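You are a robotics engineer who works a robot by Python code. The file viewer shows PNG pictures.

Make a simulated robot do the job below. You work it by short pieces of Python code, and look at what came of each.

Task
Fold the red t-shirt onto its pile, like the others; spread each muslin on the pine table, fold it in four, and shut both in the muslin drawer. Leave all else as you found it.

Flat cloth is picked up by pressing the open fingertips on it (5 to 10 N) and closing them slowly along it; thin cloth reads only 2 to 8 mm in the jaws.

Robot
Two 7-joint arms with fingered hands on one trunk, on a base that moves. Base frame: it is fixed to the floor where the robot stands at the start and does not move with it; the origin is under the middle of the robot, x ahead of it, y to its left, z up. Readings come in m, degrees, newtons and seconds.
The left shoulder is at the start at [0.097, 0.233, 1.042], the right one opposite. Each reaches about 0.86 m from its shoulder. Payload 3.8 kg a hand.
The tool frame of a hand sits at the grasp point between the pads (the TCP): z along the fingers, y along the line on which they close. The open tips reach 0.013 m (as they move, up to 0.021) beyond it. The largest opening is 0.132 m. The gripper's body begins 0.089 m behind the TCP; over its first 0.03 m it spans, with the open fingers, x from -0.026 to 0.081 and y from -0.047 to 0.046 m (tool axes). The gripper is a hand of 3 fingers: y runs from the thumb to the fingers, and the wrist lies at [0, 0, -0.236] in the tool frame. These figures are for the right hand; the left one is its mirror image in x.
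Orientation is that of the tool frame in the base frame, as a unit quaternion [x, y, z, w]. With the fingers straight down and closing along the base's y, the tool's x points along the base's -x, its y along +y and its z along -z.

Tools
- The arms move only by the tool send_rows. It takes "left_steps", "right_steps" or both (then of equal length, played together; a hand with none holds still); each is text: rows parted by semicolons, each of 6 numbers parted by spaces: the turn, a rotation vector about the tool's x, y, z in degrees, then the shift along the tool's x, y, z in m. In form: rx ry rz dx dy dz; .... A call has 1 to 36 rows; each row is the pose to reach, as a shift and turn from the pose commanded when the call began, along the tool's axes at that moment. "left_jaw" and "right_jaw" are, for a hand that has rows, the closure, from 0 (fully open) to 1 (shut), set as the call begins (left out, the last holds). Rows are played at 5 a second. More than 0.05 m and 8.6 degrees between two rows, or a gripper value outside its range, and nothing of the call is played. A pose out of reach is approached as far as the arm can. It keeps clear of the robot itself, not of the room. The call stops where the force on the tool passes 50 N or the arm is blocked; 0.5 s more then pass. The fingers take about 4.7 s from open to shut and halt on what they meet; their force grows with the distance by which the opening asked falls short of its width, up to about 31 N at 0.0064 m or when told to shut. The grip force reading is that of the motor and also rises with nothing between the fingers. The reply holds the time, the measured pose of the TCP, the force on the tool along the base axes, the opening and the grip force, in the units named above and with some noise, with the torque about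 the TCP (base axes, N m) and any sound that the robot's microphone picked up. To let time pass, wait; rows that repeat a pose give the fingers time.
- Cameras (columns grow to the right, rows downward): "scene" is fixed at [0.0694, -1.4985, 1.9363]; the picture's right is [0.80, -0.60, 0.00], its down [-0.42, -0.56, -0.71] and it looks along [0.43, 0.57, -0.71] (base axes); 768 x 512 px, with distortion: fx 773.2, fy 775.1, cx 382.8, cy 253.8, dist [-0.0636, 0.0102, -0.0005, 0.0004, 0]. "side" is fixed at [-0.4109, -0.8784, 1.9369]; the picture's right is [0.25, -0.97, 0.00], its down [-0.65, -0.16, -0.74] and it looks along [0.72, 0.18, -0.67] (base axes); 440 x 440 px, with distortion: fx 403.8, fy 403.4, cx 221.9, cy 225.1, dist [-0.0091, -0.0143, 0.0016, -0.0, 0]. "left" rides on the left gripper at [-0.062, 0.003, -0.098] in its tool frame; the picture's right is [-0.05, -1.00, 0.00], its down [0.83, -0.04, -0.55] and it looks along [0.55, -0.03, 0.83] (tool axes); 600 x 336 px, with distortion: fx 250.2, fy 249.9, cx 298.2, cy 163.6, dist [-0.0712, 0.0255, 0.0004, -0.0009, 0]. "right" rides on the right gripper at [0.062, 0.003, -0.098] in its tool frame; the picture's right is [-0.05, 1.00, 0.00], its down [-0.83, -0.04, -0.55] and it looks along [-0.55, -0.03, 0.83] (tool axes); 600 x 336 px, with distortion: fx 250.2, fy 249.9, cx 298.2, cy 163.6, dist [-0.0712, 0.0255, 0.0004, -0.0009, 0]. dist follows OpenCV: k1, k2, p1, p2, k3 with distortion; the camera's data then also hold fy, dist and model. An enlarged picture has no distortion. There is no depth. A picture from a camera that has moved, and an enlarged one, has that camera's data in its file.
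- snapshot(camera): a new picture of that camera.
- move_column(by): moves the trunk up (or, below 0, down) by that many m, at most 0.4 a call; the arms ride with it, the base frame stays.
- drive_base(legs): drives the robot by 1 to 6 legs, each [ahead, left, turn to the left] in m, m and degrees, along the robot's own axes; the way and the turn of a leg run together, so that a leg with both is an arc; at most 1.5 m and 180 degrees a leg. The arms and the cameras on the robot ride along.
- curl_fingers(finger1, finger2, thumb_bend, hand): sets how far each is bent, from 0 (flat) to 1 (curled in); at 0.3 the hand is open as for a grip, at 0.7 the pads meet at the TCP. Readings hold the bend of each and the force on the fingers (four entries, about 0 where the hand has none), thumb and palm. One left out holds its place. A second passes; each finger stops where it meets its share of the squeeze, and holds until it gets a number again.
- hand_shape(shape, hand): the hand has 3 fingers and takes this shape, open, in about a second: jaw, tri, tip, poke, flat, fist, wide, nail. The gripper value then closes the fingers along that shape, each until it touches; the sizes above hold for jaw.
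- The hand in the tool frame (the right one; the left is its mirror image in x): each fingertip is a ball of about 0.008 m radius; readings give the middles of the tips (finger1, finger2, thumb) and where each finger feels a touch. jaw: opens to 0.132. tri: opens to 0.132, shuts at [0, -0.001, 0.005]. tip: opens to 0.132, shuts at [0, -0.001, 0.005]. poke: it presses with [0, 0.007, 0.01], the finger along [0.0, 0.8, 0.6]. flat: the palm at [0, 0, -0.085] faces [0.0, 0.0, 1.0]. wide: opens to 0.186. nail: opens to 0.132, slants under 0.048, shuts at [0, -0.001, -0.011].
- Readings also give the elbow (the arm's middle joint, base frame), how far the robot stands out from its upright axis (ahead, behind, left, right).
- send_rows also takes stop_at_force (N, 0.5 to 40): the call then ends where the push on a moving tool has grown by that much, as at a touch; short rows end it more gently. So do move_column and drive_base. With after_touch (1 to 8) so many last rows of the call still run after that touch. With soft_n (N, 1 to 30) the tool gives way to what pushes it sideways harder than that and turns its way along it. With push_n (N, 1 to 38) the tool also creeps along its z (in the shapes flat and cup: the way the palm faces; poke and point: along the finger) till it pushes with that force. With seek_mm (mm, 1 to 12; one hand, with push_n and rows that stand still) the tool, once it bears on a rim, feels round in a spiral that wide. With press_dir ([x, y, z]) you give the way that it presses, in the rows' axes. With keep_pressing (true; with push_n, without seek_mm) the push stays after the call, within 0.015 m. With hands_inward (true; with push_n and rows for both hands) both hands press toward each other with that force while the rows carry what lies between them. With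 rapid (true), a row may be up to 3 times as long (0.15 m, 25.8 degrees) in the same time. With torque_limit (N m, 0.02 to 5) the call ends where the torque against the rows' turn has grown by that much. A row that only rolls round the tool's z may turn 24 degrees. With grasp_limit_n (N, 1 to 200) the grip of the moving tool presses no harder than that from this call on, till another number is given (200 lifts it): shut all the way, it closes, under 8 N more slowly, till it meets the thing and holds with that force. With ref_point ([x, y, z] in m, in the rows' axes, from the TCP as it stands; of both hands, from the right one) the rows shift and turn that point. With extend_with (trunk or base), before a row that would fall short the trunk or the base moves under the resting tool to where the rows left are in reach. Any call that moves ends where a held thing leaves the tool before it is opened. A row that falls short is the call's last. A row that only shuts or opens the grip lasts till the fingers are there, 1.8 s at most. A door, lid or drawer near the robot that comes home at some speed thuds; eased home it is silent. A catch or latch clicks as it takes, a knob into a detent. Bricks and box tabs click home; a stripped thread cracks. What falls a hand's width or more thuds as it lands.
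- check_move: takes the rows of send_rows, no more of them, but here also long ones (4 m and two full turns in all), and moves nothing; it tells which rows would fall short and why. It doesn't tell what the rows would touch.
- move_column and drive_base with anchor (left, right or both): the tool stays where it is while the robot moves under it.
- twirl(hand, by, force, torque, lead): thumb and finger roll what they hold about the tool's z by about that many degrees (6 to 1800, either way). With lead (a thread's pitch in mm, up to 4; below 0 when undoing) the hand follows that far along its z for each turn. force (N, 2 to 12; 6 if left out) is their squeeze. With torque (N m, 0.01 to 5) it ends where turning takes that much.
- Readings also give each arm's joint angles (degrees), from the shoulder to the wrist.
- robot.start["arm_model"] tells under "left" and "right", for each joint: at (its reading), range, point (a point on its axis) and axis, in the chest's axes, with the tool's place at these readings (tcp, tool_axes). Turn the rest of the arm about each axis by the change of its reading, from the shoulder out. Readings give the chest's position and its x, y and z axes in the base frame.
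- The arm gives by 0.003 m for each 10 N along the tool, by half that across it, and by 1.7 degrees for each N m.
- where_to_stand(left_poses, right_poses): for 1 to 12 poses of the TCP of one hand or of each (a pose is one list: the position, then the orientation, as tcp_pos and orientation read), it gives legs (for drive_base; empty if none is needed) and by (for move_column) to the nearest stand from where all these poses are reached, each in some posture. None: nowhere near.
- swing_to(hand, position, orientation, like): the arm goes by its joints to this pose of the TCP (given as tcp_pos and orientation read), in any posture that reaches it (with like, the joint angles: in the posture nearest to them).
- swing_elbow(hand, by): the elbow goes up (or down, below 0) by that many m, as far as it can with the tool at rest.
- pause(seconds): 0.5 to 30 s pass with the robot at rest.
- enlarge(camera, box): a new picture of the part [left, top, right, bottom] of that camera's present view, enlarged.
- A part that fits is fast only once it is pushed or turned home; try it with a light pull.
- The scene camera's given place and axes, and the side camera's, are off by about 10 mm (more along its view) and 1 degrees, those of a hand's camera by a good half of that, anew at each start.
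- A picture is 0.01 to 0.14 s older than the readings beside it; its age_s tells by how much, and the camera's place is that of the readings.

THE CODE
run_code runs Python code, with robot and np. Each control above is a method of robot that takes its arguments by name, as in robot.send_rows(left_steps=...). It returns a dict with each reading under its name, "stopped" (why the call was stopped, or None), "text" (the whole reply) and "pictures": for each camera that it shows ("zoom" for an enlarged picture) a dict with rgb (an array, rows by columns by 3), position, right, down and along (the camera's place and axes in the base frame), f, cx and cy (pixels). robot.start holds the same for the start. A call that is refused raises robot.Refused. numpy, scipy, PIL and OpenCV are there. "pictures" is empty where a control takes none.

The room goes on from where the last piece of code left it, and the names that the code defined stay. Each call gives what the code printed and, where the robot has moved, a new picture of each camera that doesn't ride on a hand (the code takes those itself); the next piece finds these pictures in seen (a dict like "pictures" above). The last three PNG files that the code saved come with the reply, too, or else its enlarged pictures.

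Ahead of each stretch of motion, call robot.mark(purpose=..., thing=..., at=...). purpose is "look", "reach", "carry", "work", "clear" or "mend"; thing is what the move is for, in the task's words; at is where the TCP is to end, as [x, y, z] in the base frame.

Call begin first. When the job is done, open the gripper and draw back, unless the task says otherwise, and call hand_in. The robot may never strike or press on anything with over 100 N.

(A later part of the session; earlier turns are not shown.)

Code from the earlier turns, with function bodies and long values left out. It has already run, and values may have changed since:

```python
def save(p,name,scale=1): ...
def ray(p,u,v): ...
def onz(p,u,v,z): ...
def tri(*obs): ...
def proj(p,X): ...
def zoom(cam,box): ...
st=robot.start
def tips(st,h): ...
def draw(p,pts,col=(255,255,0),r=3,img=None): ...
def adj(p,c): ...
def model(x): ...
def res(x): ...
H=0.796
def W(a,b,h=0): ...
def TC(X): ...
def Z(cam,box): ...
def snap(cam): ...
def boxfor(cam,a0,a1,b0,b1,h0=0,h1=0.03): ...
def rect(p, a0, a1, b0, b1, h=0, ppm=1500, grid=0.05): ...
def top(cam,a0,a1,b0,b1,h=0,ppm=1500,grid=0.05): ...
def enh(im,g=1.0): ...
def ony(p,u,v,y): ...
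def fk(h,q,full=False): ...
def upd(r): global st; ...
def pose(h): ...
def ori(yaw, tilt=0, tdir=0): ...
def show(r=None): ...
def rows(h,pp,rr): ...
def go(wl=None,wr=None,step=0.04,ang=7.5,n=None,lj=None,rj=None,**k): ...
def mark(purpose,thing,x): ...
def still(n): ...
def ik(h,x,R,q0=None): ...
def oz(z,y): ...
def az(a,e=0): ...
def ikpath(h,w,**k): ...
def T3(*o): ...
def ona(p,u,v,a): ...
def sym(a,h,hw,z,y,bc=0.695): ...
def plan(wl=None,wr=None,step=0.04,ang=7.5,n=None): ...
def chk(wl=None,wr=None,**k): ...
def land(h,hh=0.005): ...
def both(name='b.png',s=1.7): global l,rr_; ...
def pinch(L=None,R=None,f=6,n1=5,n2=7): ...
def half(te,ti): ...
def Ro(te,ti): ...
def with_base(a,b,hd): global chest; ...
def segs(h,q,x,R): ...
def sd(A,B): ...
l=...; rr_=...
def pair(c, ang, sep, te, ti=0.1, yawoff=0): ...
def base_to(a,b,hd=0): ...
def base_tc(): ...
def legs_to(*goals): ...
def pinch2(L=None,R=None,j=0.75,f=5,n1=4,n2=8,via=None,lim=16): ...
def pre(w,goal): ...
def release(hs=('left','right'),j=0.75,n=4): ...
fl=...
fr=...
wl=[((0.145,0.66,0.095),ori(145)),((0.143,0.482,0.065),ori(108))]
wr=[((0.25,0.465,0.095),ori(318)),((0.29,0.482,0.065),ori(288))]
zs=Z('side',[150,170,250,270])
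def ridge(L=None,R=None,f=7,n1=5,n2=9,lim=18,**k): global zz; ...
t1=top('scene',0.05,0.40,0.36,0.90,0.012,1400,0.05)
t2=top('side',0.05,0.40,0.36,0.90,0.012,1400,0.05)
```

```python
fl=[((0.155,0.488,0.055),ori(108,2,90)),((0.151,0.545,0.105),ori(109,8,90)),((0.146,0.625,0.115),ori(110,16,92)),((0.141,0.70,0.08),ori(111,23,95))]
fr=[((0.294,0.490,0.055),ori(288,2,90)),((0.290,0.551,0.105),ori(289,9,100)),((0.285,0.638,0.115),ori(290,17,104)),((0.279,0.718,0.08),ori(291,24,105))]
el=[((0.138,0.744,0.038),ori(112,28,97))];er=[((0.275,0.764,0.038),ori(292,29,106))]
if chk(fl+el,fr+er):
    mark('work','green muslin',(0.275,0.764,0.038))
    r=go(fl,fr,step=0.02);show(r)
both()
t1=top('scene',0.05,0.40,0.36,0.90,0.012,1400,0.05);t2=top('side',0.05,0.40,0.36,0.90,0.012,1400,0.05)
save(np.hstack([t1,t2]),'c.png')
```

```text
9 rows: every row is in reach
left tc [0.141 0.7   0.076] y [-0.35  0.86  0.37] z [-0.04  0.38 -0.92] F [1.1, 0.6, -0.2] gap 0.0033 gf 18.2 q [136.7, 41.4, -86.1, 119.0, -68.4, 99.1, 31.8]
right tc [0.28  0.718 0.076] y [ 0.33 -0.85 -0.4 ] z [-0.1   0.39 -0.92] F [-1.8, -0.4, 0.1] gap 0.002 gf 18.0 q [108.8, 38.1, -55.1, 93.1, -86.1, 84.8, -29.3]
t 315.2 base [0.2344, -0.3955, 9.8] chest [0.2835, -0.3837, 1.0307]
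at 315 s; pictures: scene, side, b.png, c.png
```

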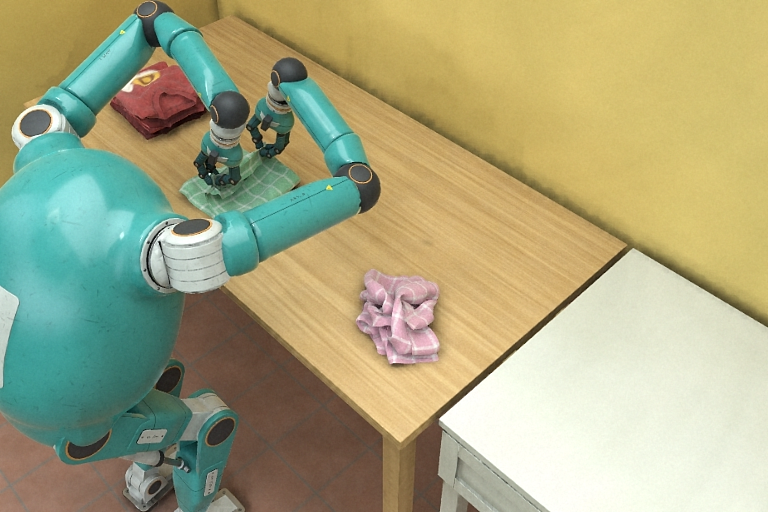

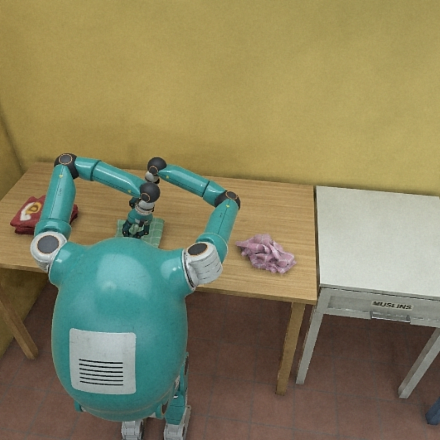

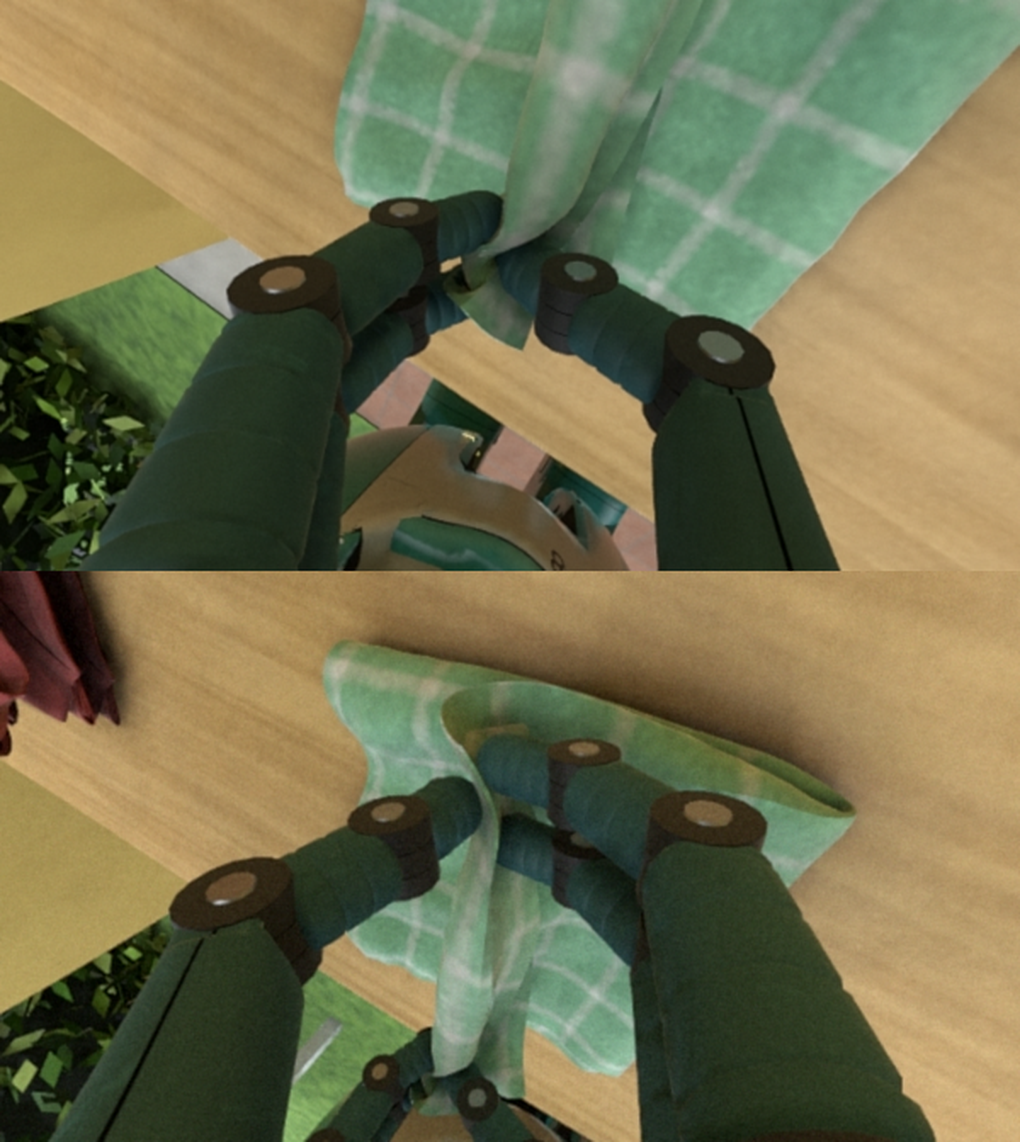

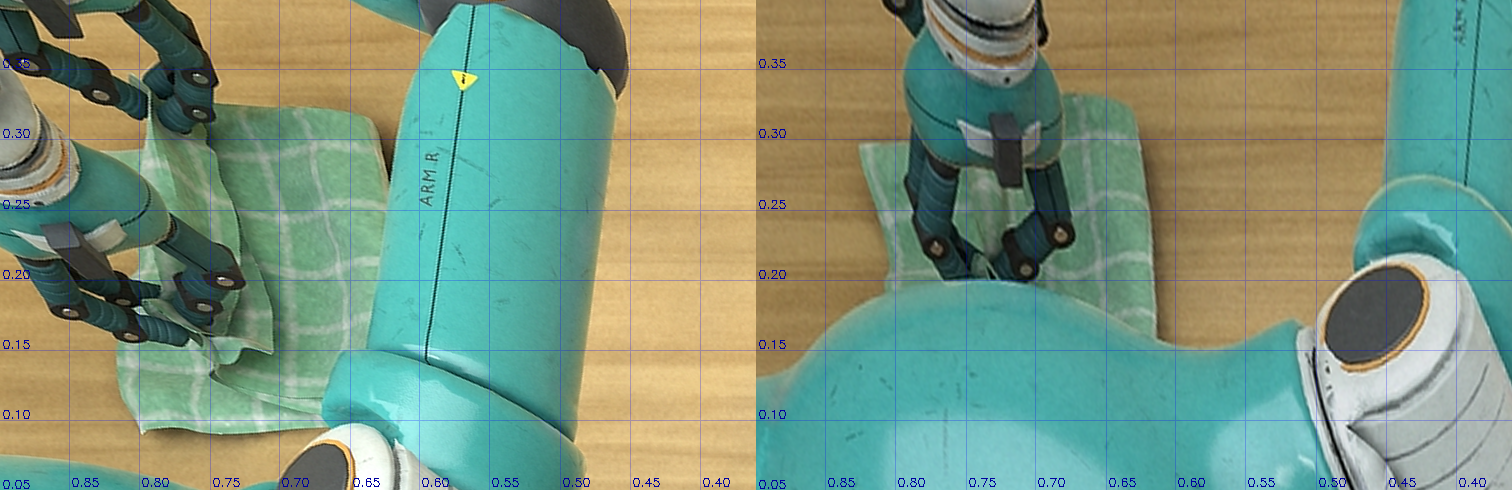

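```python
el=[((0.139,0.742,0.038),ori(112,28,97))];er=[((0.274,0.762,0.038),ori(292,29,106))]
r=go(el,er,step=0.015);show(r)
t2=top('side',0.05,0.40,0.55,0.90,0.012,1400,0.05)
wl=[((0.138,0.750,0.052),None),((0.137,0.762,0.10),ori(112,22,97))];wr=[((0.275,0.770,0.052),None),((0.277,0.782,0.10),ori(292,23,106))]
if chk(wl,wr):
    mark('clear','green muslin',(0.277,0.782,0.10))
    release(j=0.78,n=3)
    r=go(wl,wr,step=0.015,ang=4);show(r)
both()
save(np.hstack([t2,top('scene',0.05,0.40,0.55,0.90,0.012,1400,0.05),top('side',0.05,0.40,0.55,0.90,0.012,1400,0.05)]),'c.png')
```

```text
left tc [0.139 0.742 0.038] y [-0.36  0.81  0.46] z [-0.06  0.47 -0.88] F [-0.1, 0.2, 0.0] gap 0.0033 gf 18.7 q [132.6, 43.1, -91.4, 122.2, -72.7, 99.9, 32.9]
right tc [0.274 0.762 0.038] y [ 0.34 -0.81 -0.49] z [-0.13  0.47 -0.87] F [-0.7, 0.0, 0.0] gap 0.002 gf 17.8 q [104.8, 32.8, -56.4, 89.7, -89.4, 77.7, -32.1]
t 316.6 base [0.2344, -0.3955, 9.8] chest [0.2835, -0.3836, 1.0307]
2 rows: every row is in reach
left tc [0.137 0.762 0.1  ] y [-0.36  0.86  0.37] z [-0.04  0.38 -0.93] F [-0.1, 0.3, -0.3] gap 0.0288 gf 0.1 q [138.0, 54.3, -85.1, 126.9, -66.3, 100.7, 27.8]
right tc [0.277 0.783 0.1  ] y [ 0.35 -0.85 -0.39] z [-0.11  0.37 -0.92] F [-0.4, 0.2, -0.1] gap 0.0286 gf 0.1 q [116.0, 27.6, -56.5, 81.0, -86.0, 86.4, -30.0]
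t 319.6 base [0.2344, -0.3955, 9.8] chest [0.2839, -0.3838, 1.0299]
at 320 s; pictures: scene, side, b.png, c.png
```

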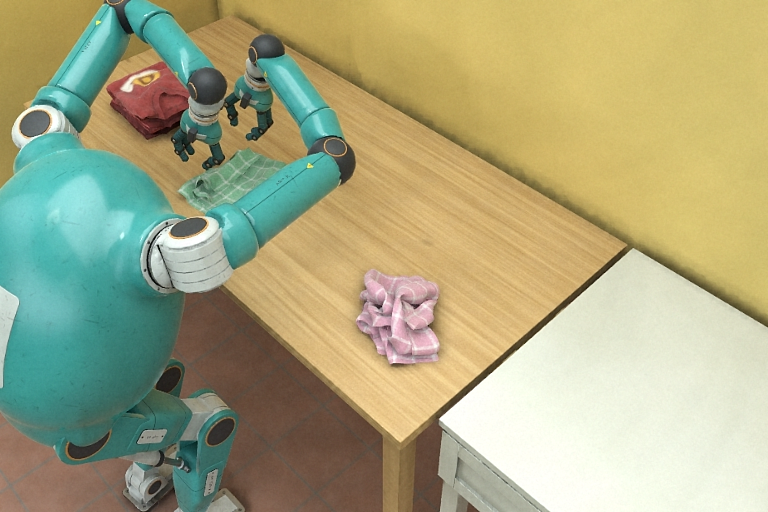

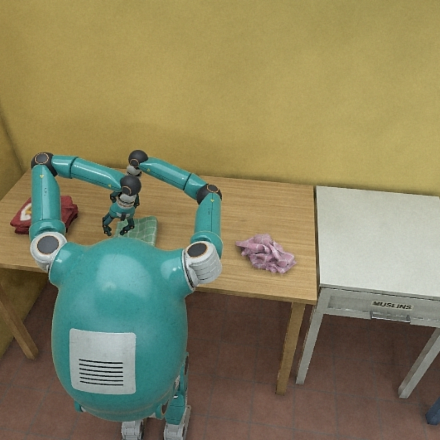

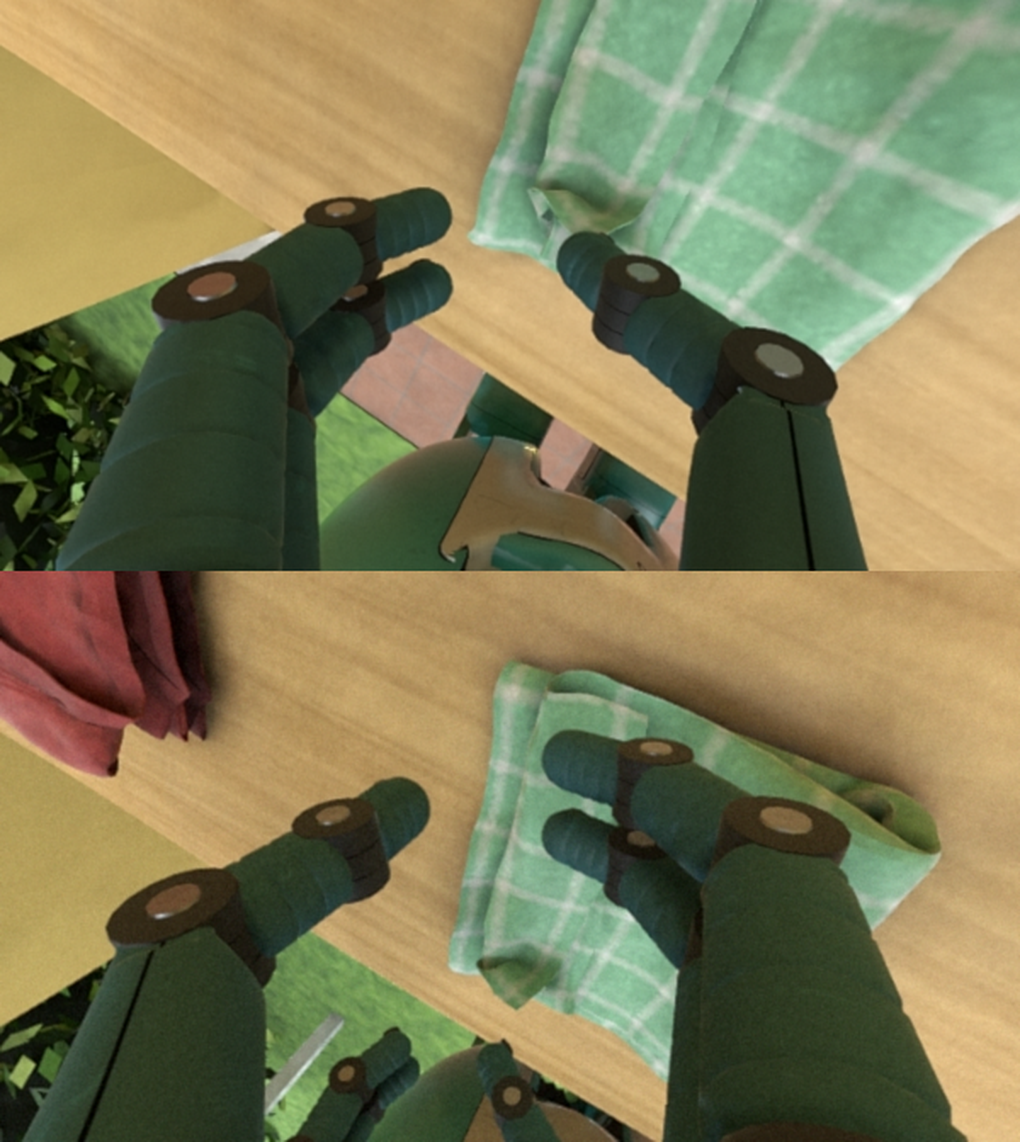

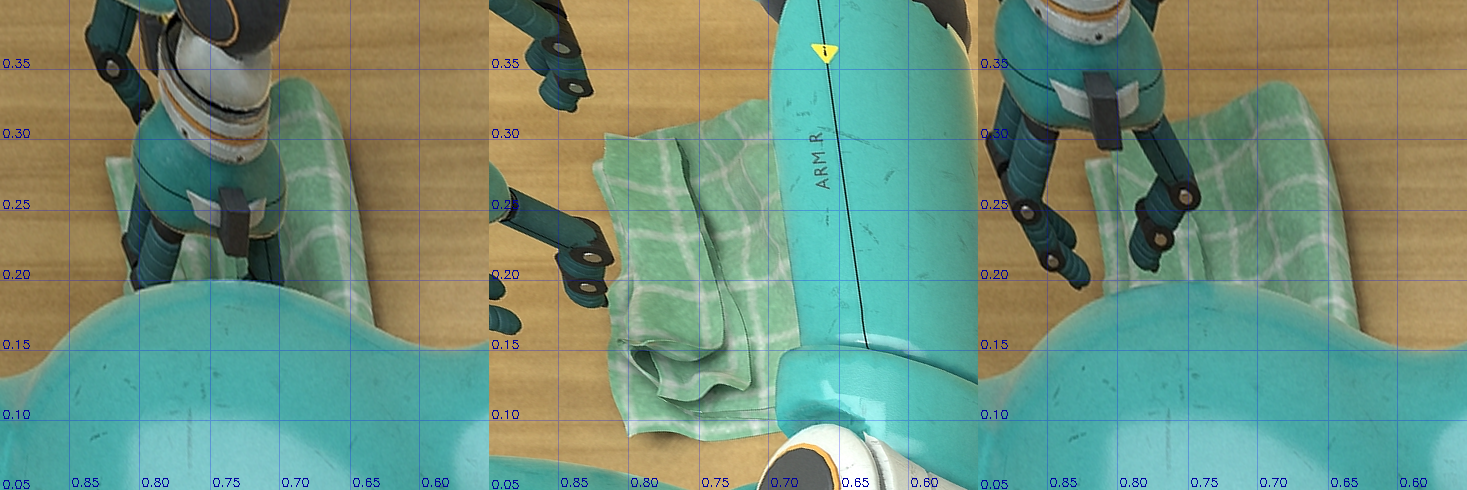

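```python
zc=Z('scene',[170,135,290,225]);save(zc,'c.png',1.7)
zr=zoom('right',[250,40,570,300]);save(zr,'a.png',1.9)
zl=zoom('left',[260,0,500,200]);save(zl,'b.png',1.9)
```

```text
at 320 s; pictures: c.png, a.png, b.png
```

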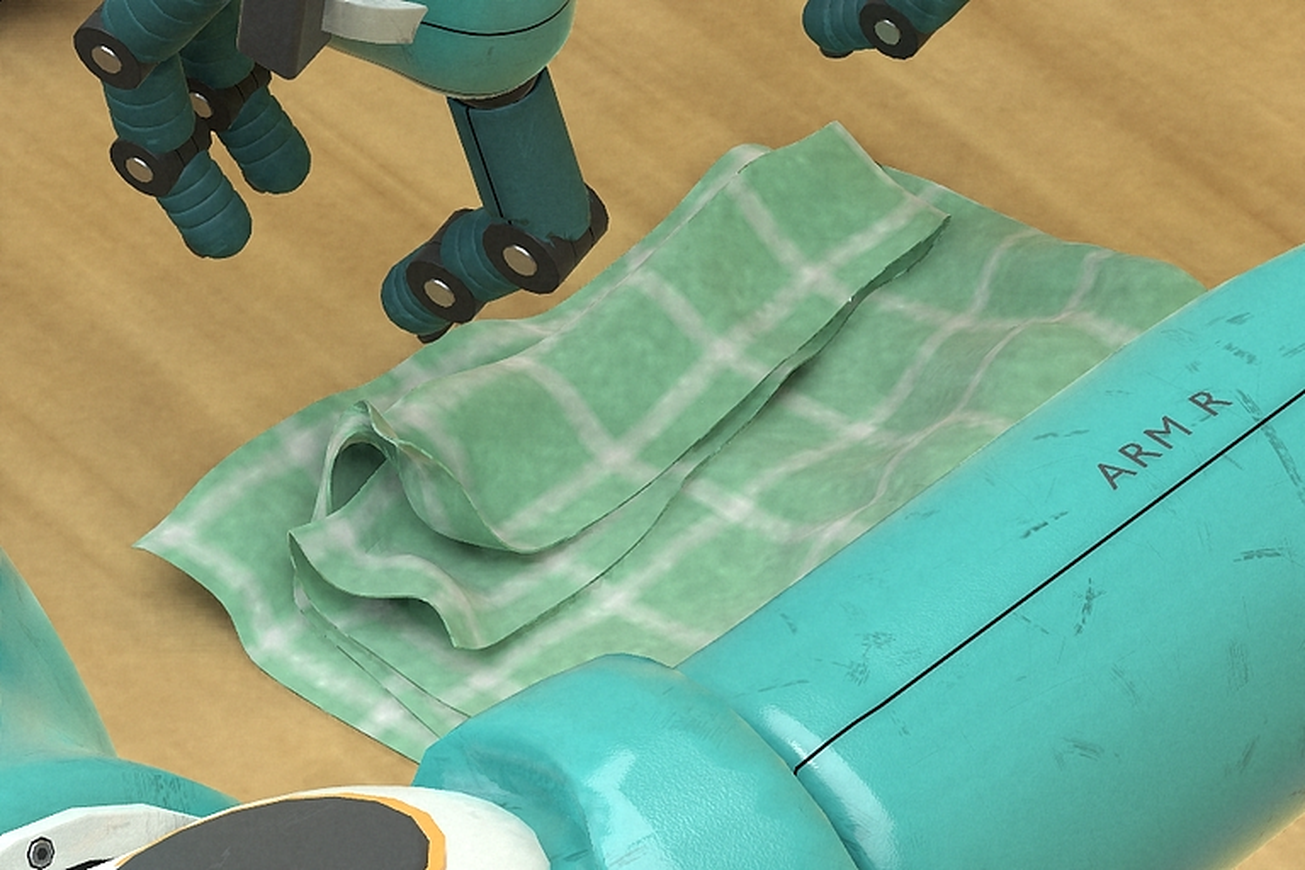

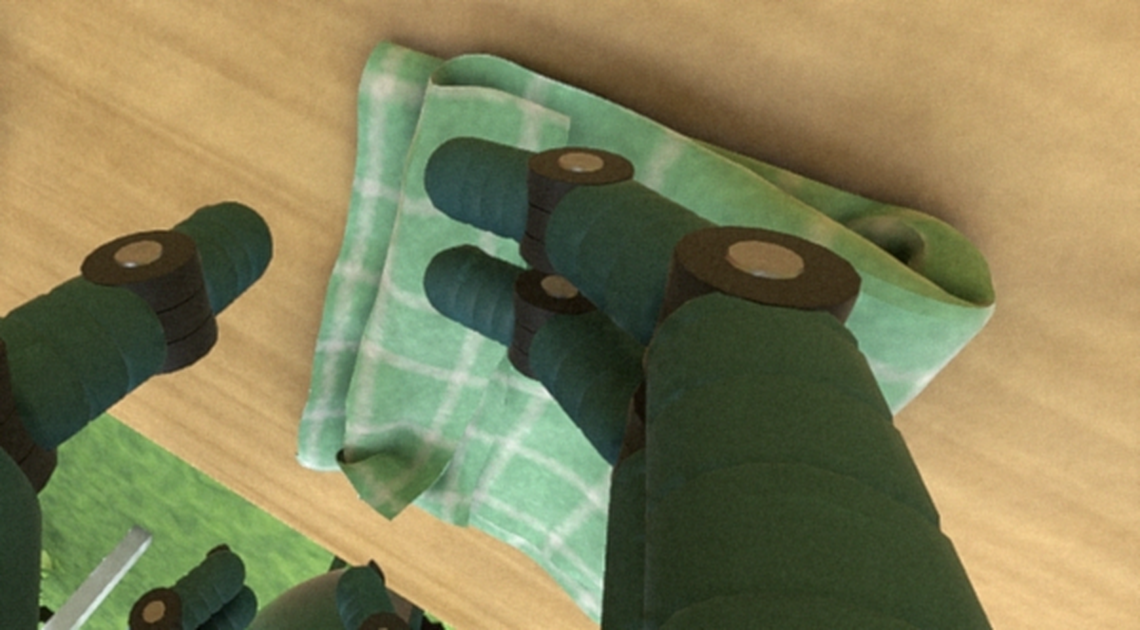

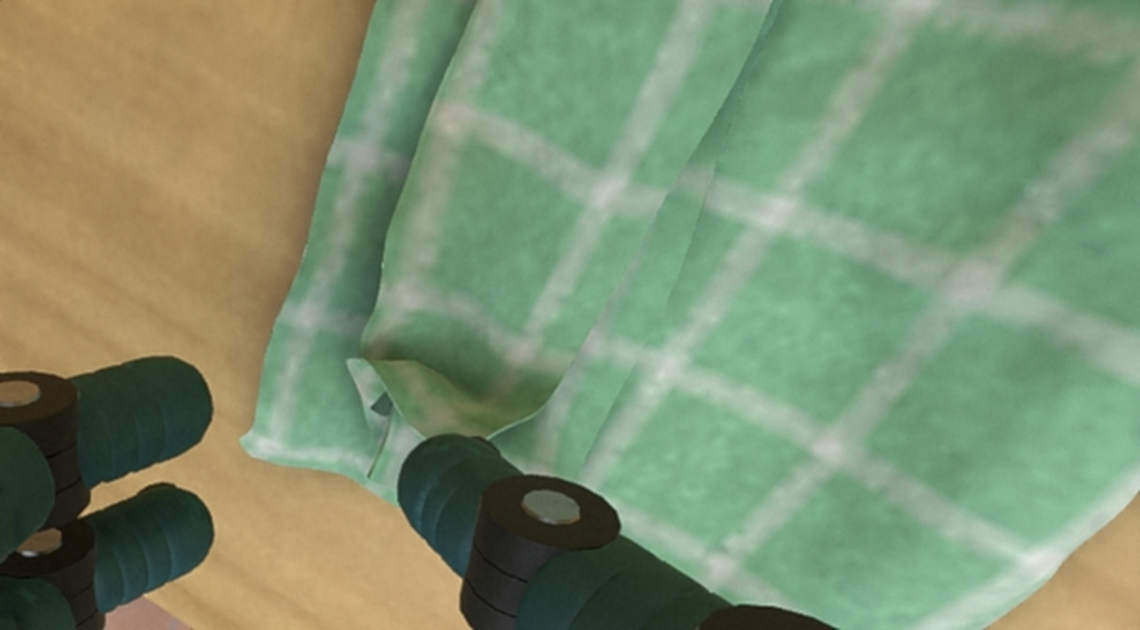

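```python
for n,a_,b_ in [('farcorner',(948,216),(570,116)),('farfold',(836,122),(432,84)),('lowfar',(748,146),(385,43)),('lownear',(133,545),(298,462))]:print(n,T3((zc,*a_,1.7),(zr,*b_,1.9)))
for n,a_,b_ in [('x1',(500,525),(530,345)),('x2',(612,460),(605,190)),('x3',(718,350),(690,10)),('m1',(615,603),(668,365)),('m2',(728,505),(778,210)),('m3',(862,432),(912,5)),('peak',(362,402),(350,360)),('lownear',(133,545),(241,442)),('f2',(520,362),(452,120))]:print(n,T3((zc,*a_,1.7),(zl,*b_,1.9)))
for u,v in [(465,648),(600,578),(690,475),(790,370),(860,298),(945,220)]:print(u,v,[TC(onz(zc,u/1.7,v/1.7,H+h)).round(3)[:2] for h in(0.015,0.025)])
print(st['left_fingertips'],st['right_fingertips'])
```

```text
farcorner (array([0.2996, 0.764 , 0.0148]), [0.0, 0.0])
farfold (array([0.2949, 0.802 , 0.0256]), [0.001, 0.001])
lowfar (array([0.2902, 0.8298, 0.0039]), [0.0032, 0.0032])
lownear (array([0.0871, 0.7989, 0.0152]), [0.0012, 0.0012])
x1 (array([0.1528, 0.7447, 0.0143]), [0.0003, 0.0003])
x2 (array([0.1879, 0.7496, 0.0107]), [0.0001, 0.0001])
x3 (array([0.2213, 0.7534, 0.0222]), [0.002, 0.002])
m1 (array([0.1622, 0.7146, 0.0031]), [0.0, 0.0])
m2 (array([0.1991, 0.7181, 0.0094]), [0.0007, 0.0007])
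m3 (array([0.2378, 0.7206, 0.0069]), [0.0012, 0.0012])
peak (array([0.1386, 0.7751, 0.0422]), [0.0022, 0.0022])
lownear (array([0.0876, 0.7986, 0.0143]), [0.0003, 0.0003])
f2 (array([0.1866, 0.7838, 0.0214]), [0.0012, 0.0012])
465 648 [array([0.121, 0.713]), array([0.116, 0.703])]
600 578 [array([0.158, 0.712]), array([0.152, 0.701])]
690 475 [array([0.195, 0.727]), array([0.189, 0.717])]
790 370 [array([0.236, 0.743]), array([0.229, 0.732])]
860 298 [array([0.264, 0.753]), array([0.258, 0.742])]
945 220 [array([0.298, 0.763]), array([0.291, 0.752])]
[[-0.0118, 0.0233, 0.0044], [0.0121, 0.0229, 0.0049], [-0.0003, -0.0234, 0.0042]] [[0.0116, 0.023, 0.0046], [-0.012, 0.0223, 0.0059], [0.0002, -0.0239, 0.004]]
at 320 s; pictures: none, as the robot has not moved
```

```python
Rl=ori(115,20,103);Rr=ori(295,20,108)
wl=[((0.155,0.70,0.07),Rl),((0.158,0.688,0.04),Rl),((0.158,0.695,0.0245),Rl),((0.152,0.735,0.0245),Rl)]
wr=[((0.287,0.745,0.07),Rr),((0.286,0.732,0.04),Rr),((0.285,0.738,0.0245),Rr),((0.278,0.778,0.0245),Rr)]
if chk(wl,wr):
    mark('mend','green muslin',(0.278,0.778,0.0245))
    r=go(wl,wr,step=0.012,lj=0.95,rj=0.95);show(r)
both()
zc=Z('scene',[170,135,290,225]);save(zc,'c.png',1.7)
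```

```text
5 rows: every row is in reach
left tc [0.152 0.735 0.025] y [-0.41  0.85  0.33] z [-0.08  0.33 -0.94] F [0.0, 0.5, -0.2] gap 0.0068 gf 0.0 q [130.5, 48.3, -90.6, 122.5, -75.4, 93.0, 31.0]
right tc [0.278 0.778 0.024] y [ 0.4  -0.85 -0.34] z [-0.11  0.33 -0.94] F [-0.5, -0.1, 0.4] gap 0.0055 gf 0.0 q [110.3, 26.4, -61.1, 81.7, -91.3, 82.7, -34.1]
t 322.9 base [0.2344, -0.3955, 9.8] chest [0.2837, -0.3837, 1.0304]
at 323 s; pictures: scene, side, b.png, c.png
```

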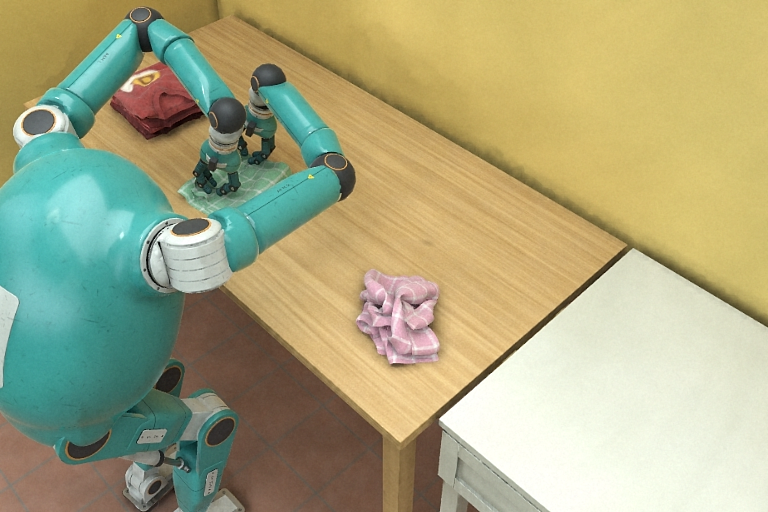

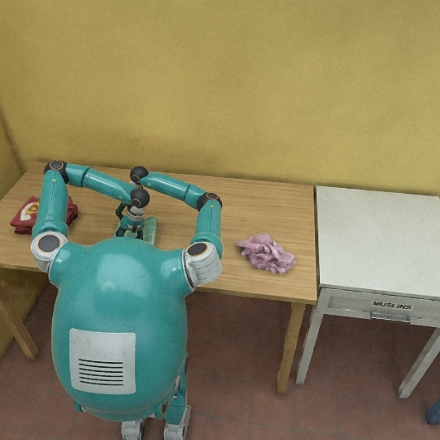

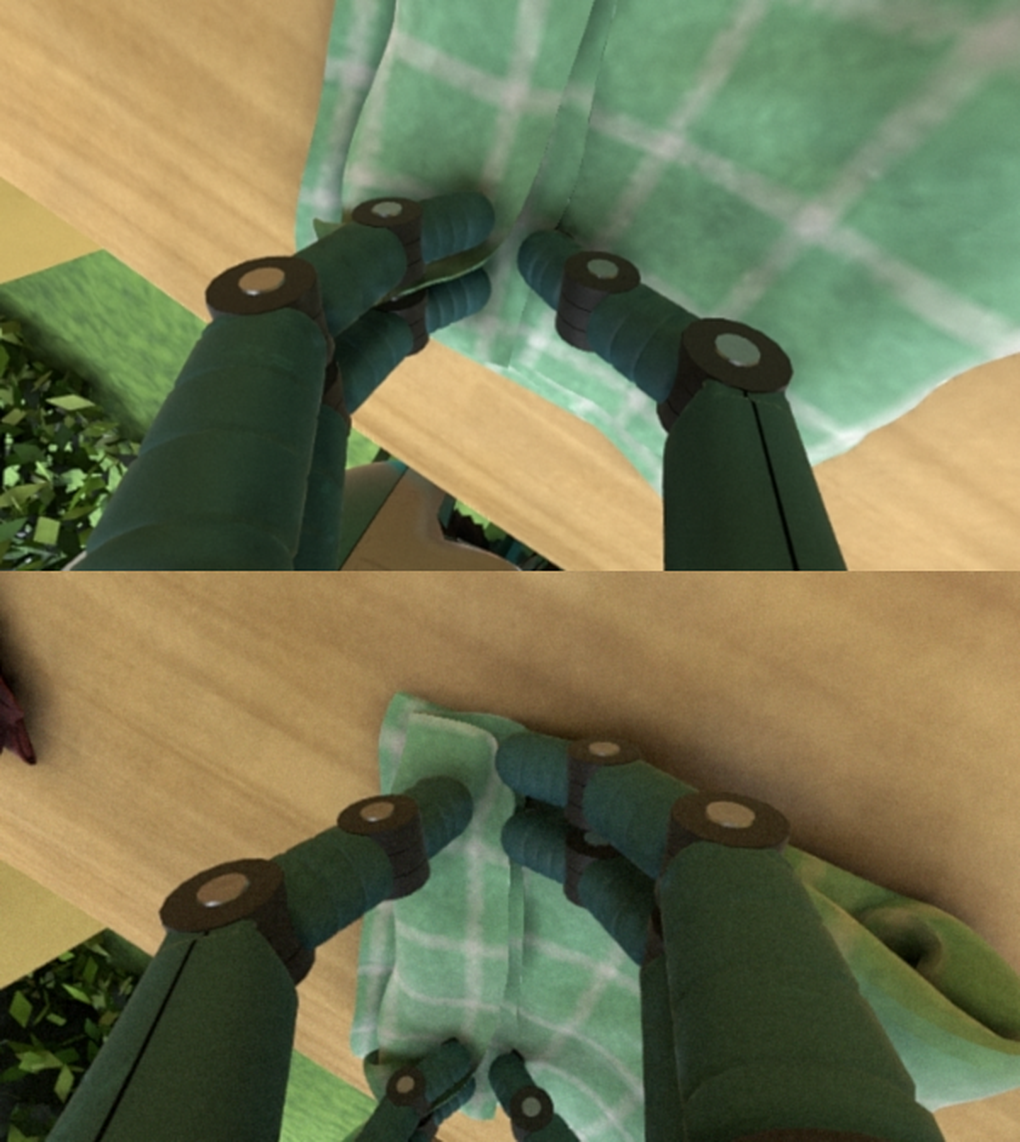

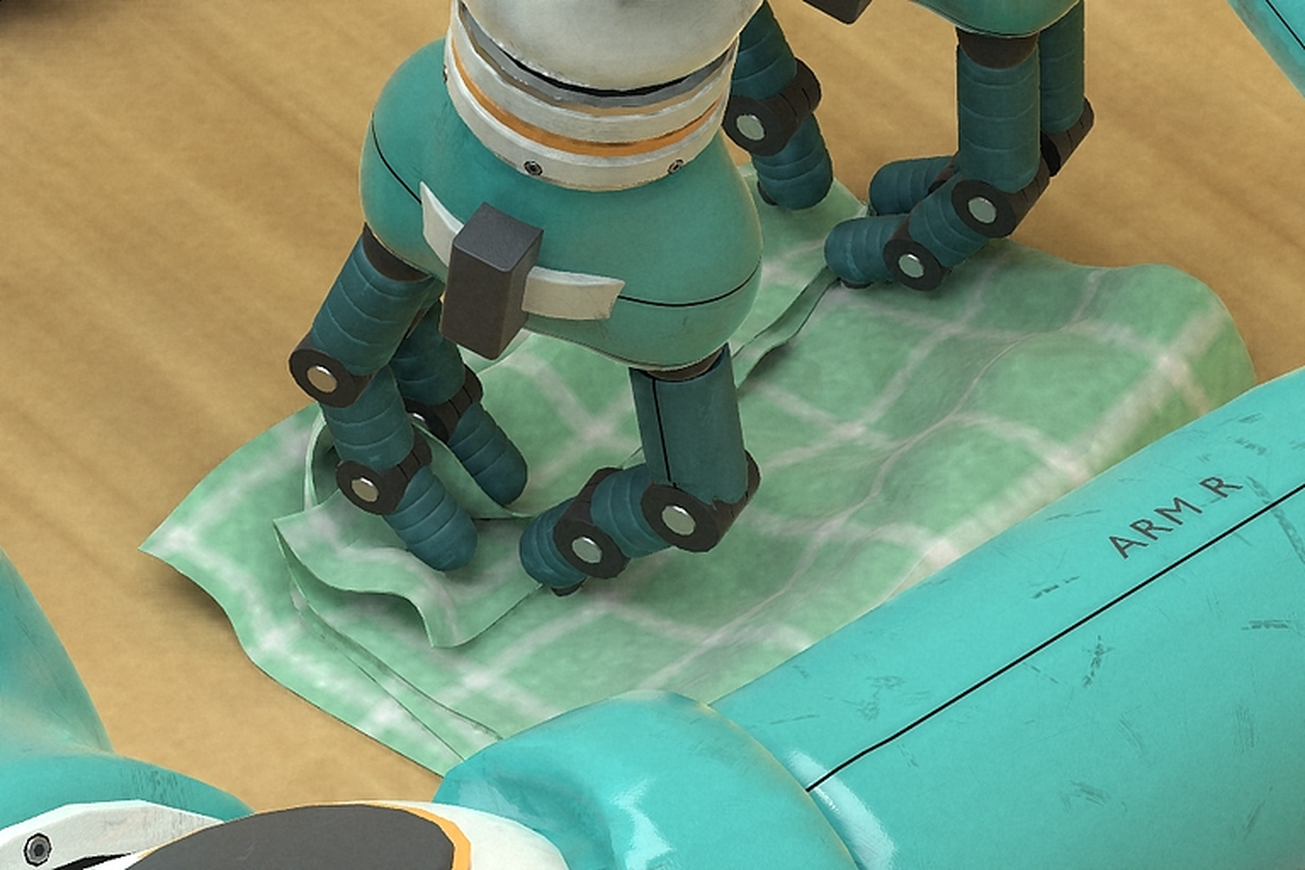

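```python
Rl=ori(115,26,103);Rr=ori(295,26,108)
wl=[((0.146,0.775,0.027),Rl)];wr=[((0.272,0.815,0.027),Rr)]
r=go(wl,wr,step=0.01);show(r)
both()
zc=Z('scene',[165,130,285,220]);save(zc,'c.png',1.7)
```

```text
left tc [0.147 0.775 0.027] y [-0.41  0.81  0.42] z [-0.09  0.42 -0.9 ] F [-0.2, 0.2, -0.2] gap 0.0068 gf 0.0 q [130.6, 51.0, -92.8, 124.7, -75.0, 97.4, 30.3]
right tc [0.272 0.815 0.027] y [ 0.39 -0.81 -0.43] z [-0.13  0.41 -0.9 ] F [-0.2, 0.1, 0.1] gap 0.0055 gf 0.0 q [109.8, 22.5, -59.8, 77.8, -91.1, 78.9, -35.3]
t 324.3 base [0.2344, -0.3955, 9.8] chest [0.2836, -0.3837, 1.0304]
at 324 s; pictures: scene, side, b.png, c.png
```

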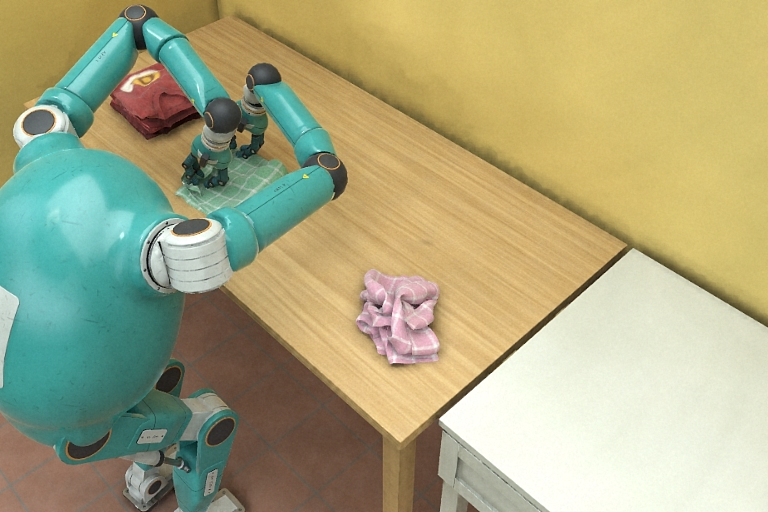

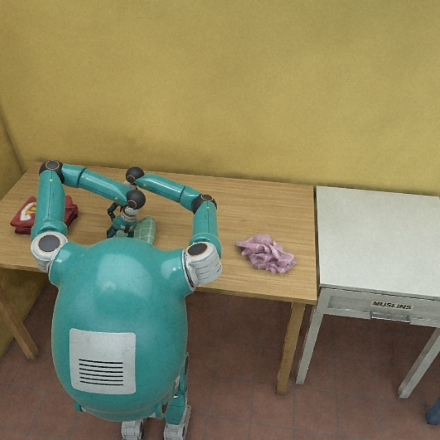

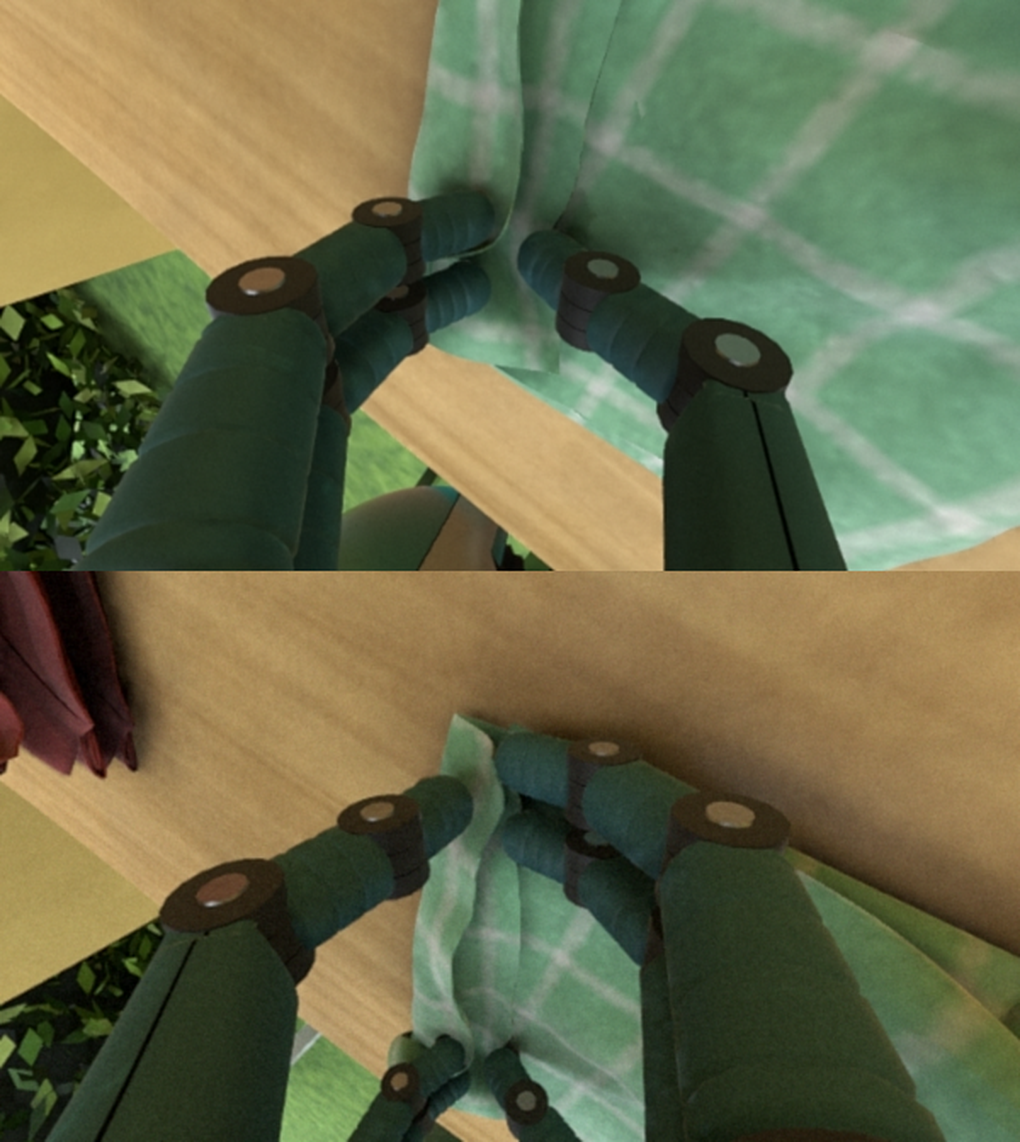

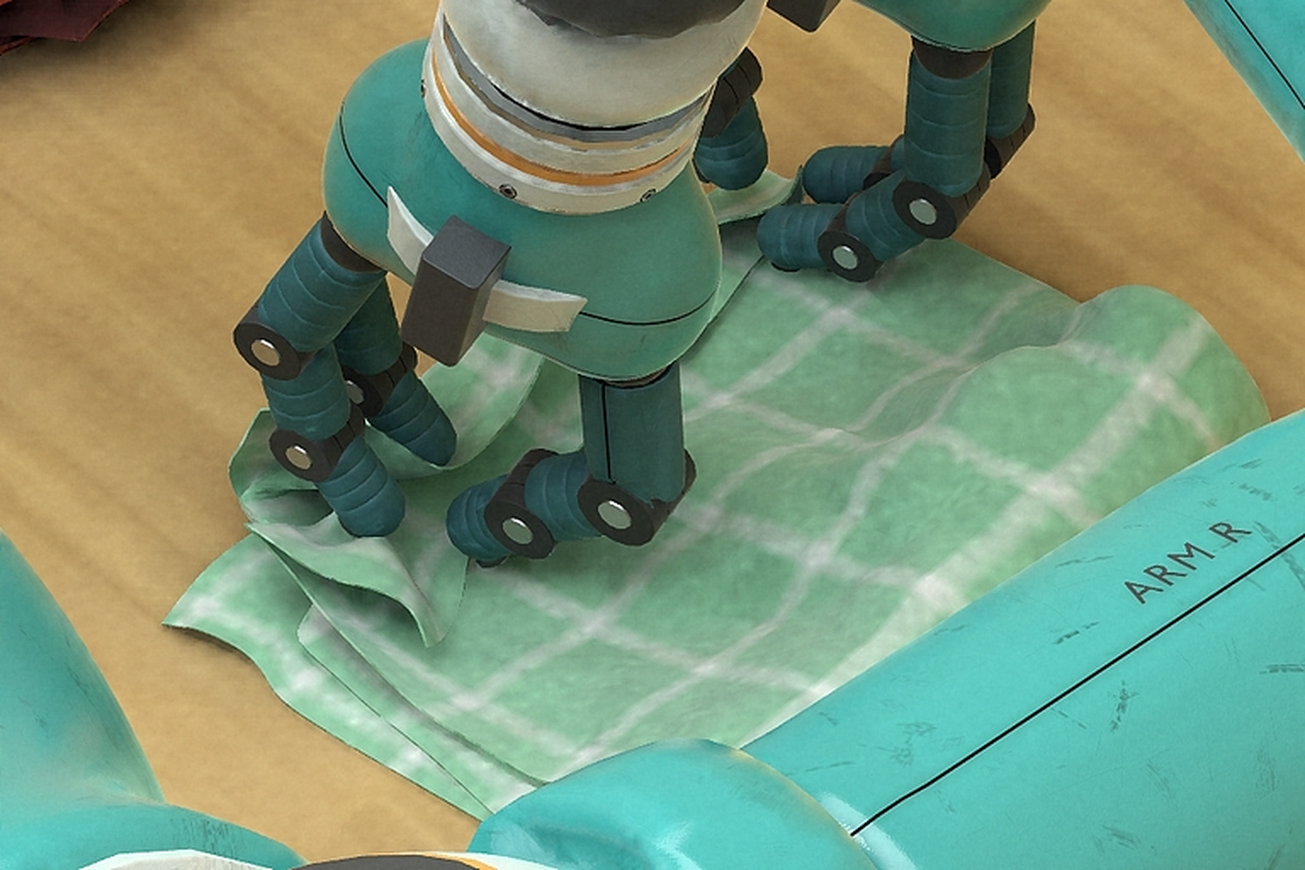

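```python
wl=[((0.142,0.805,0.029),Rl),((0.139,0.825,0.037),Rl),((0.138,0.835,0.075),Rl)];wr=[((0.269,0.838,0.029),Rr),((0.267,0.858,0.04),Rr),((0.270,0.868,0.08),Rr)]
if chk(wl,wr):
    r=go(wl,wr,step=0.01);show(r)
both()
zc=Z('scene',[160,125,290,222]);save(zc,'c.png',1.7)
save(np.hstack([top('scene',0.05,0.40,0.55,0.90,0.012,1400,0.05),top('side',0.05,0.40,0.55,0.90,0.012,1400,0.05)]),'a.png')
```

```text
3 rows: every row is in reach
left tc [0.137 0.834 0.075] y [-0.4   0.81  0.43] z [-0.1   0.43 -0.9 ] F [-0.1, 0.4, -0.1] gap 0.0066 gf 0.0 q [134.2, 64.4, -90.7, 131.1, -71.0, 101.8, 23.9]
right tc [0.269 0.868 0.08 ] y [ 0.39 -0.81 -0.44] z [-0.14  0.42 -0.9 ] F [-0.7, 0.4, -0.2] gap 0.0055 gf 0.0 q [118.2, 14.1, -58.0, 64.9, -88.4, 81.4, -36.7]
t 326.8 base [0.2344, -0.3955, 9.8] chest [0.2835, -0.3839, 1.0314]
at 327 s; pictures: scene, side, b.png, c.png, a.png
```

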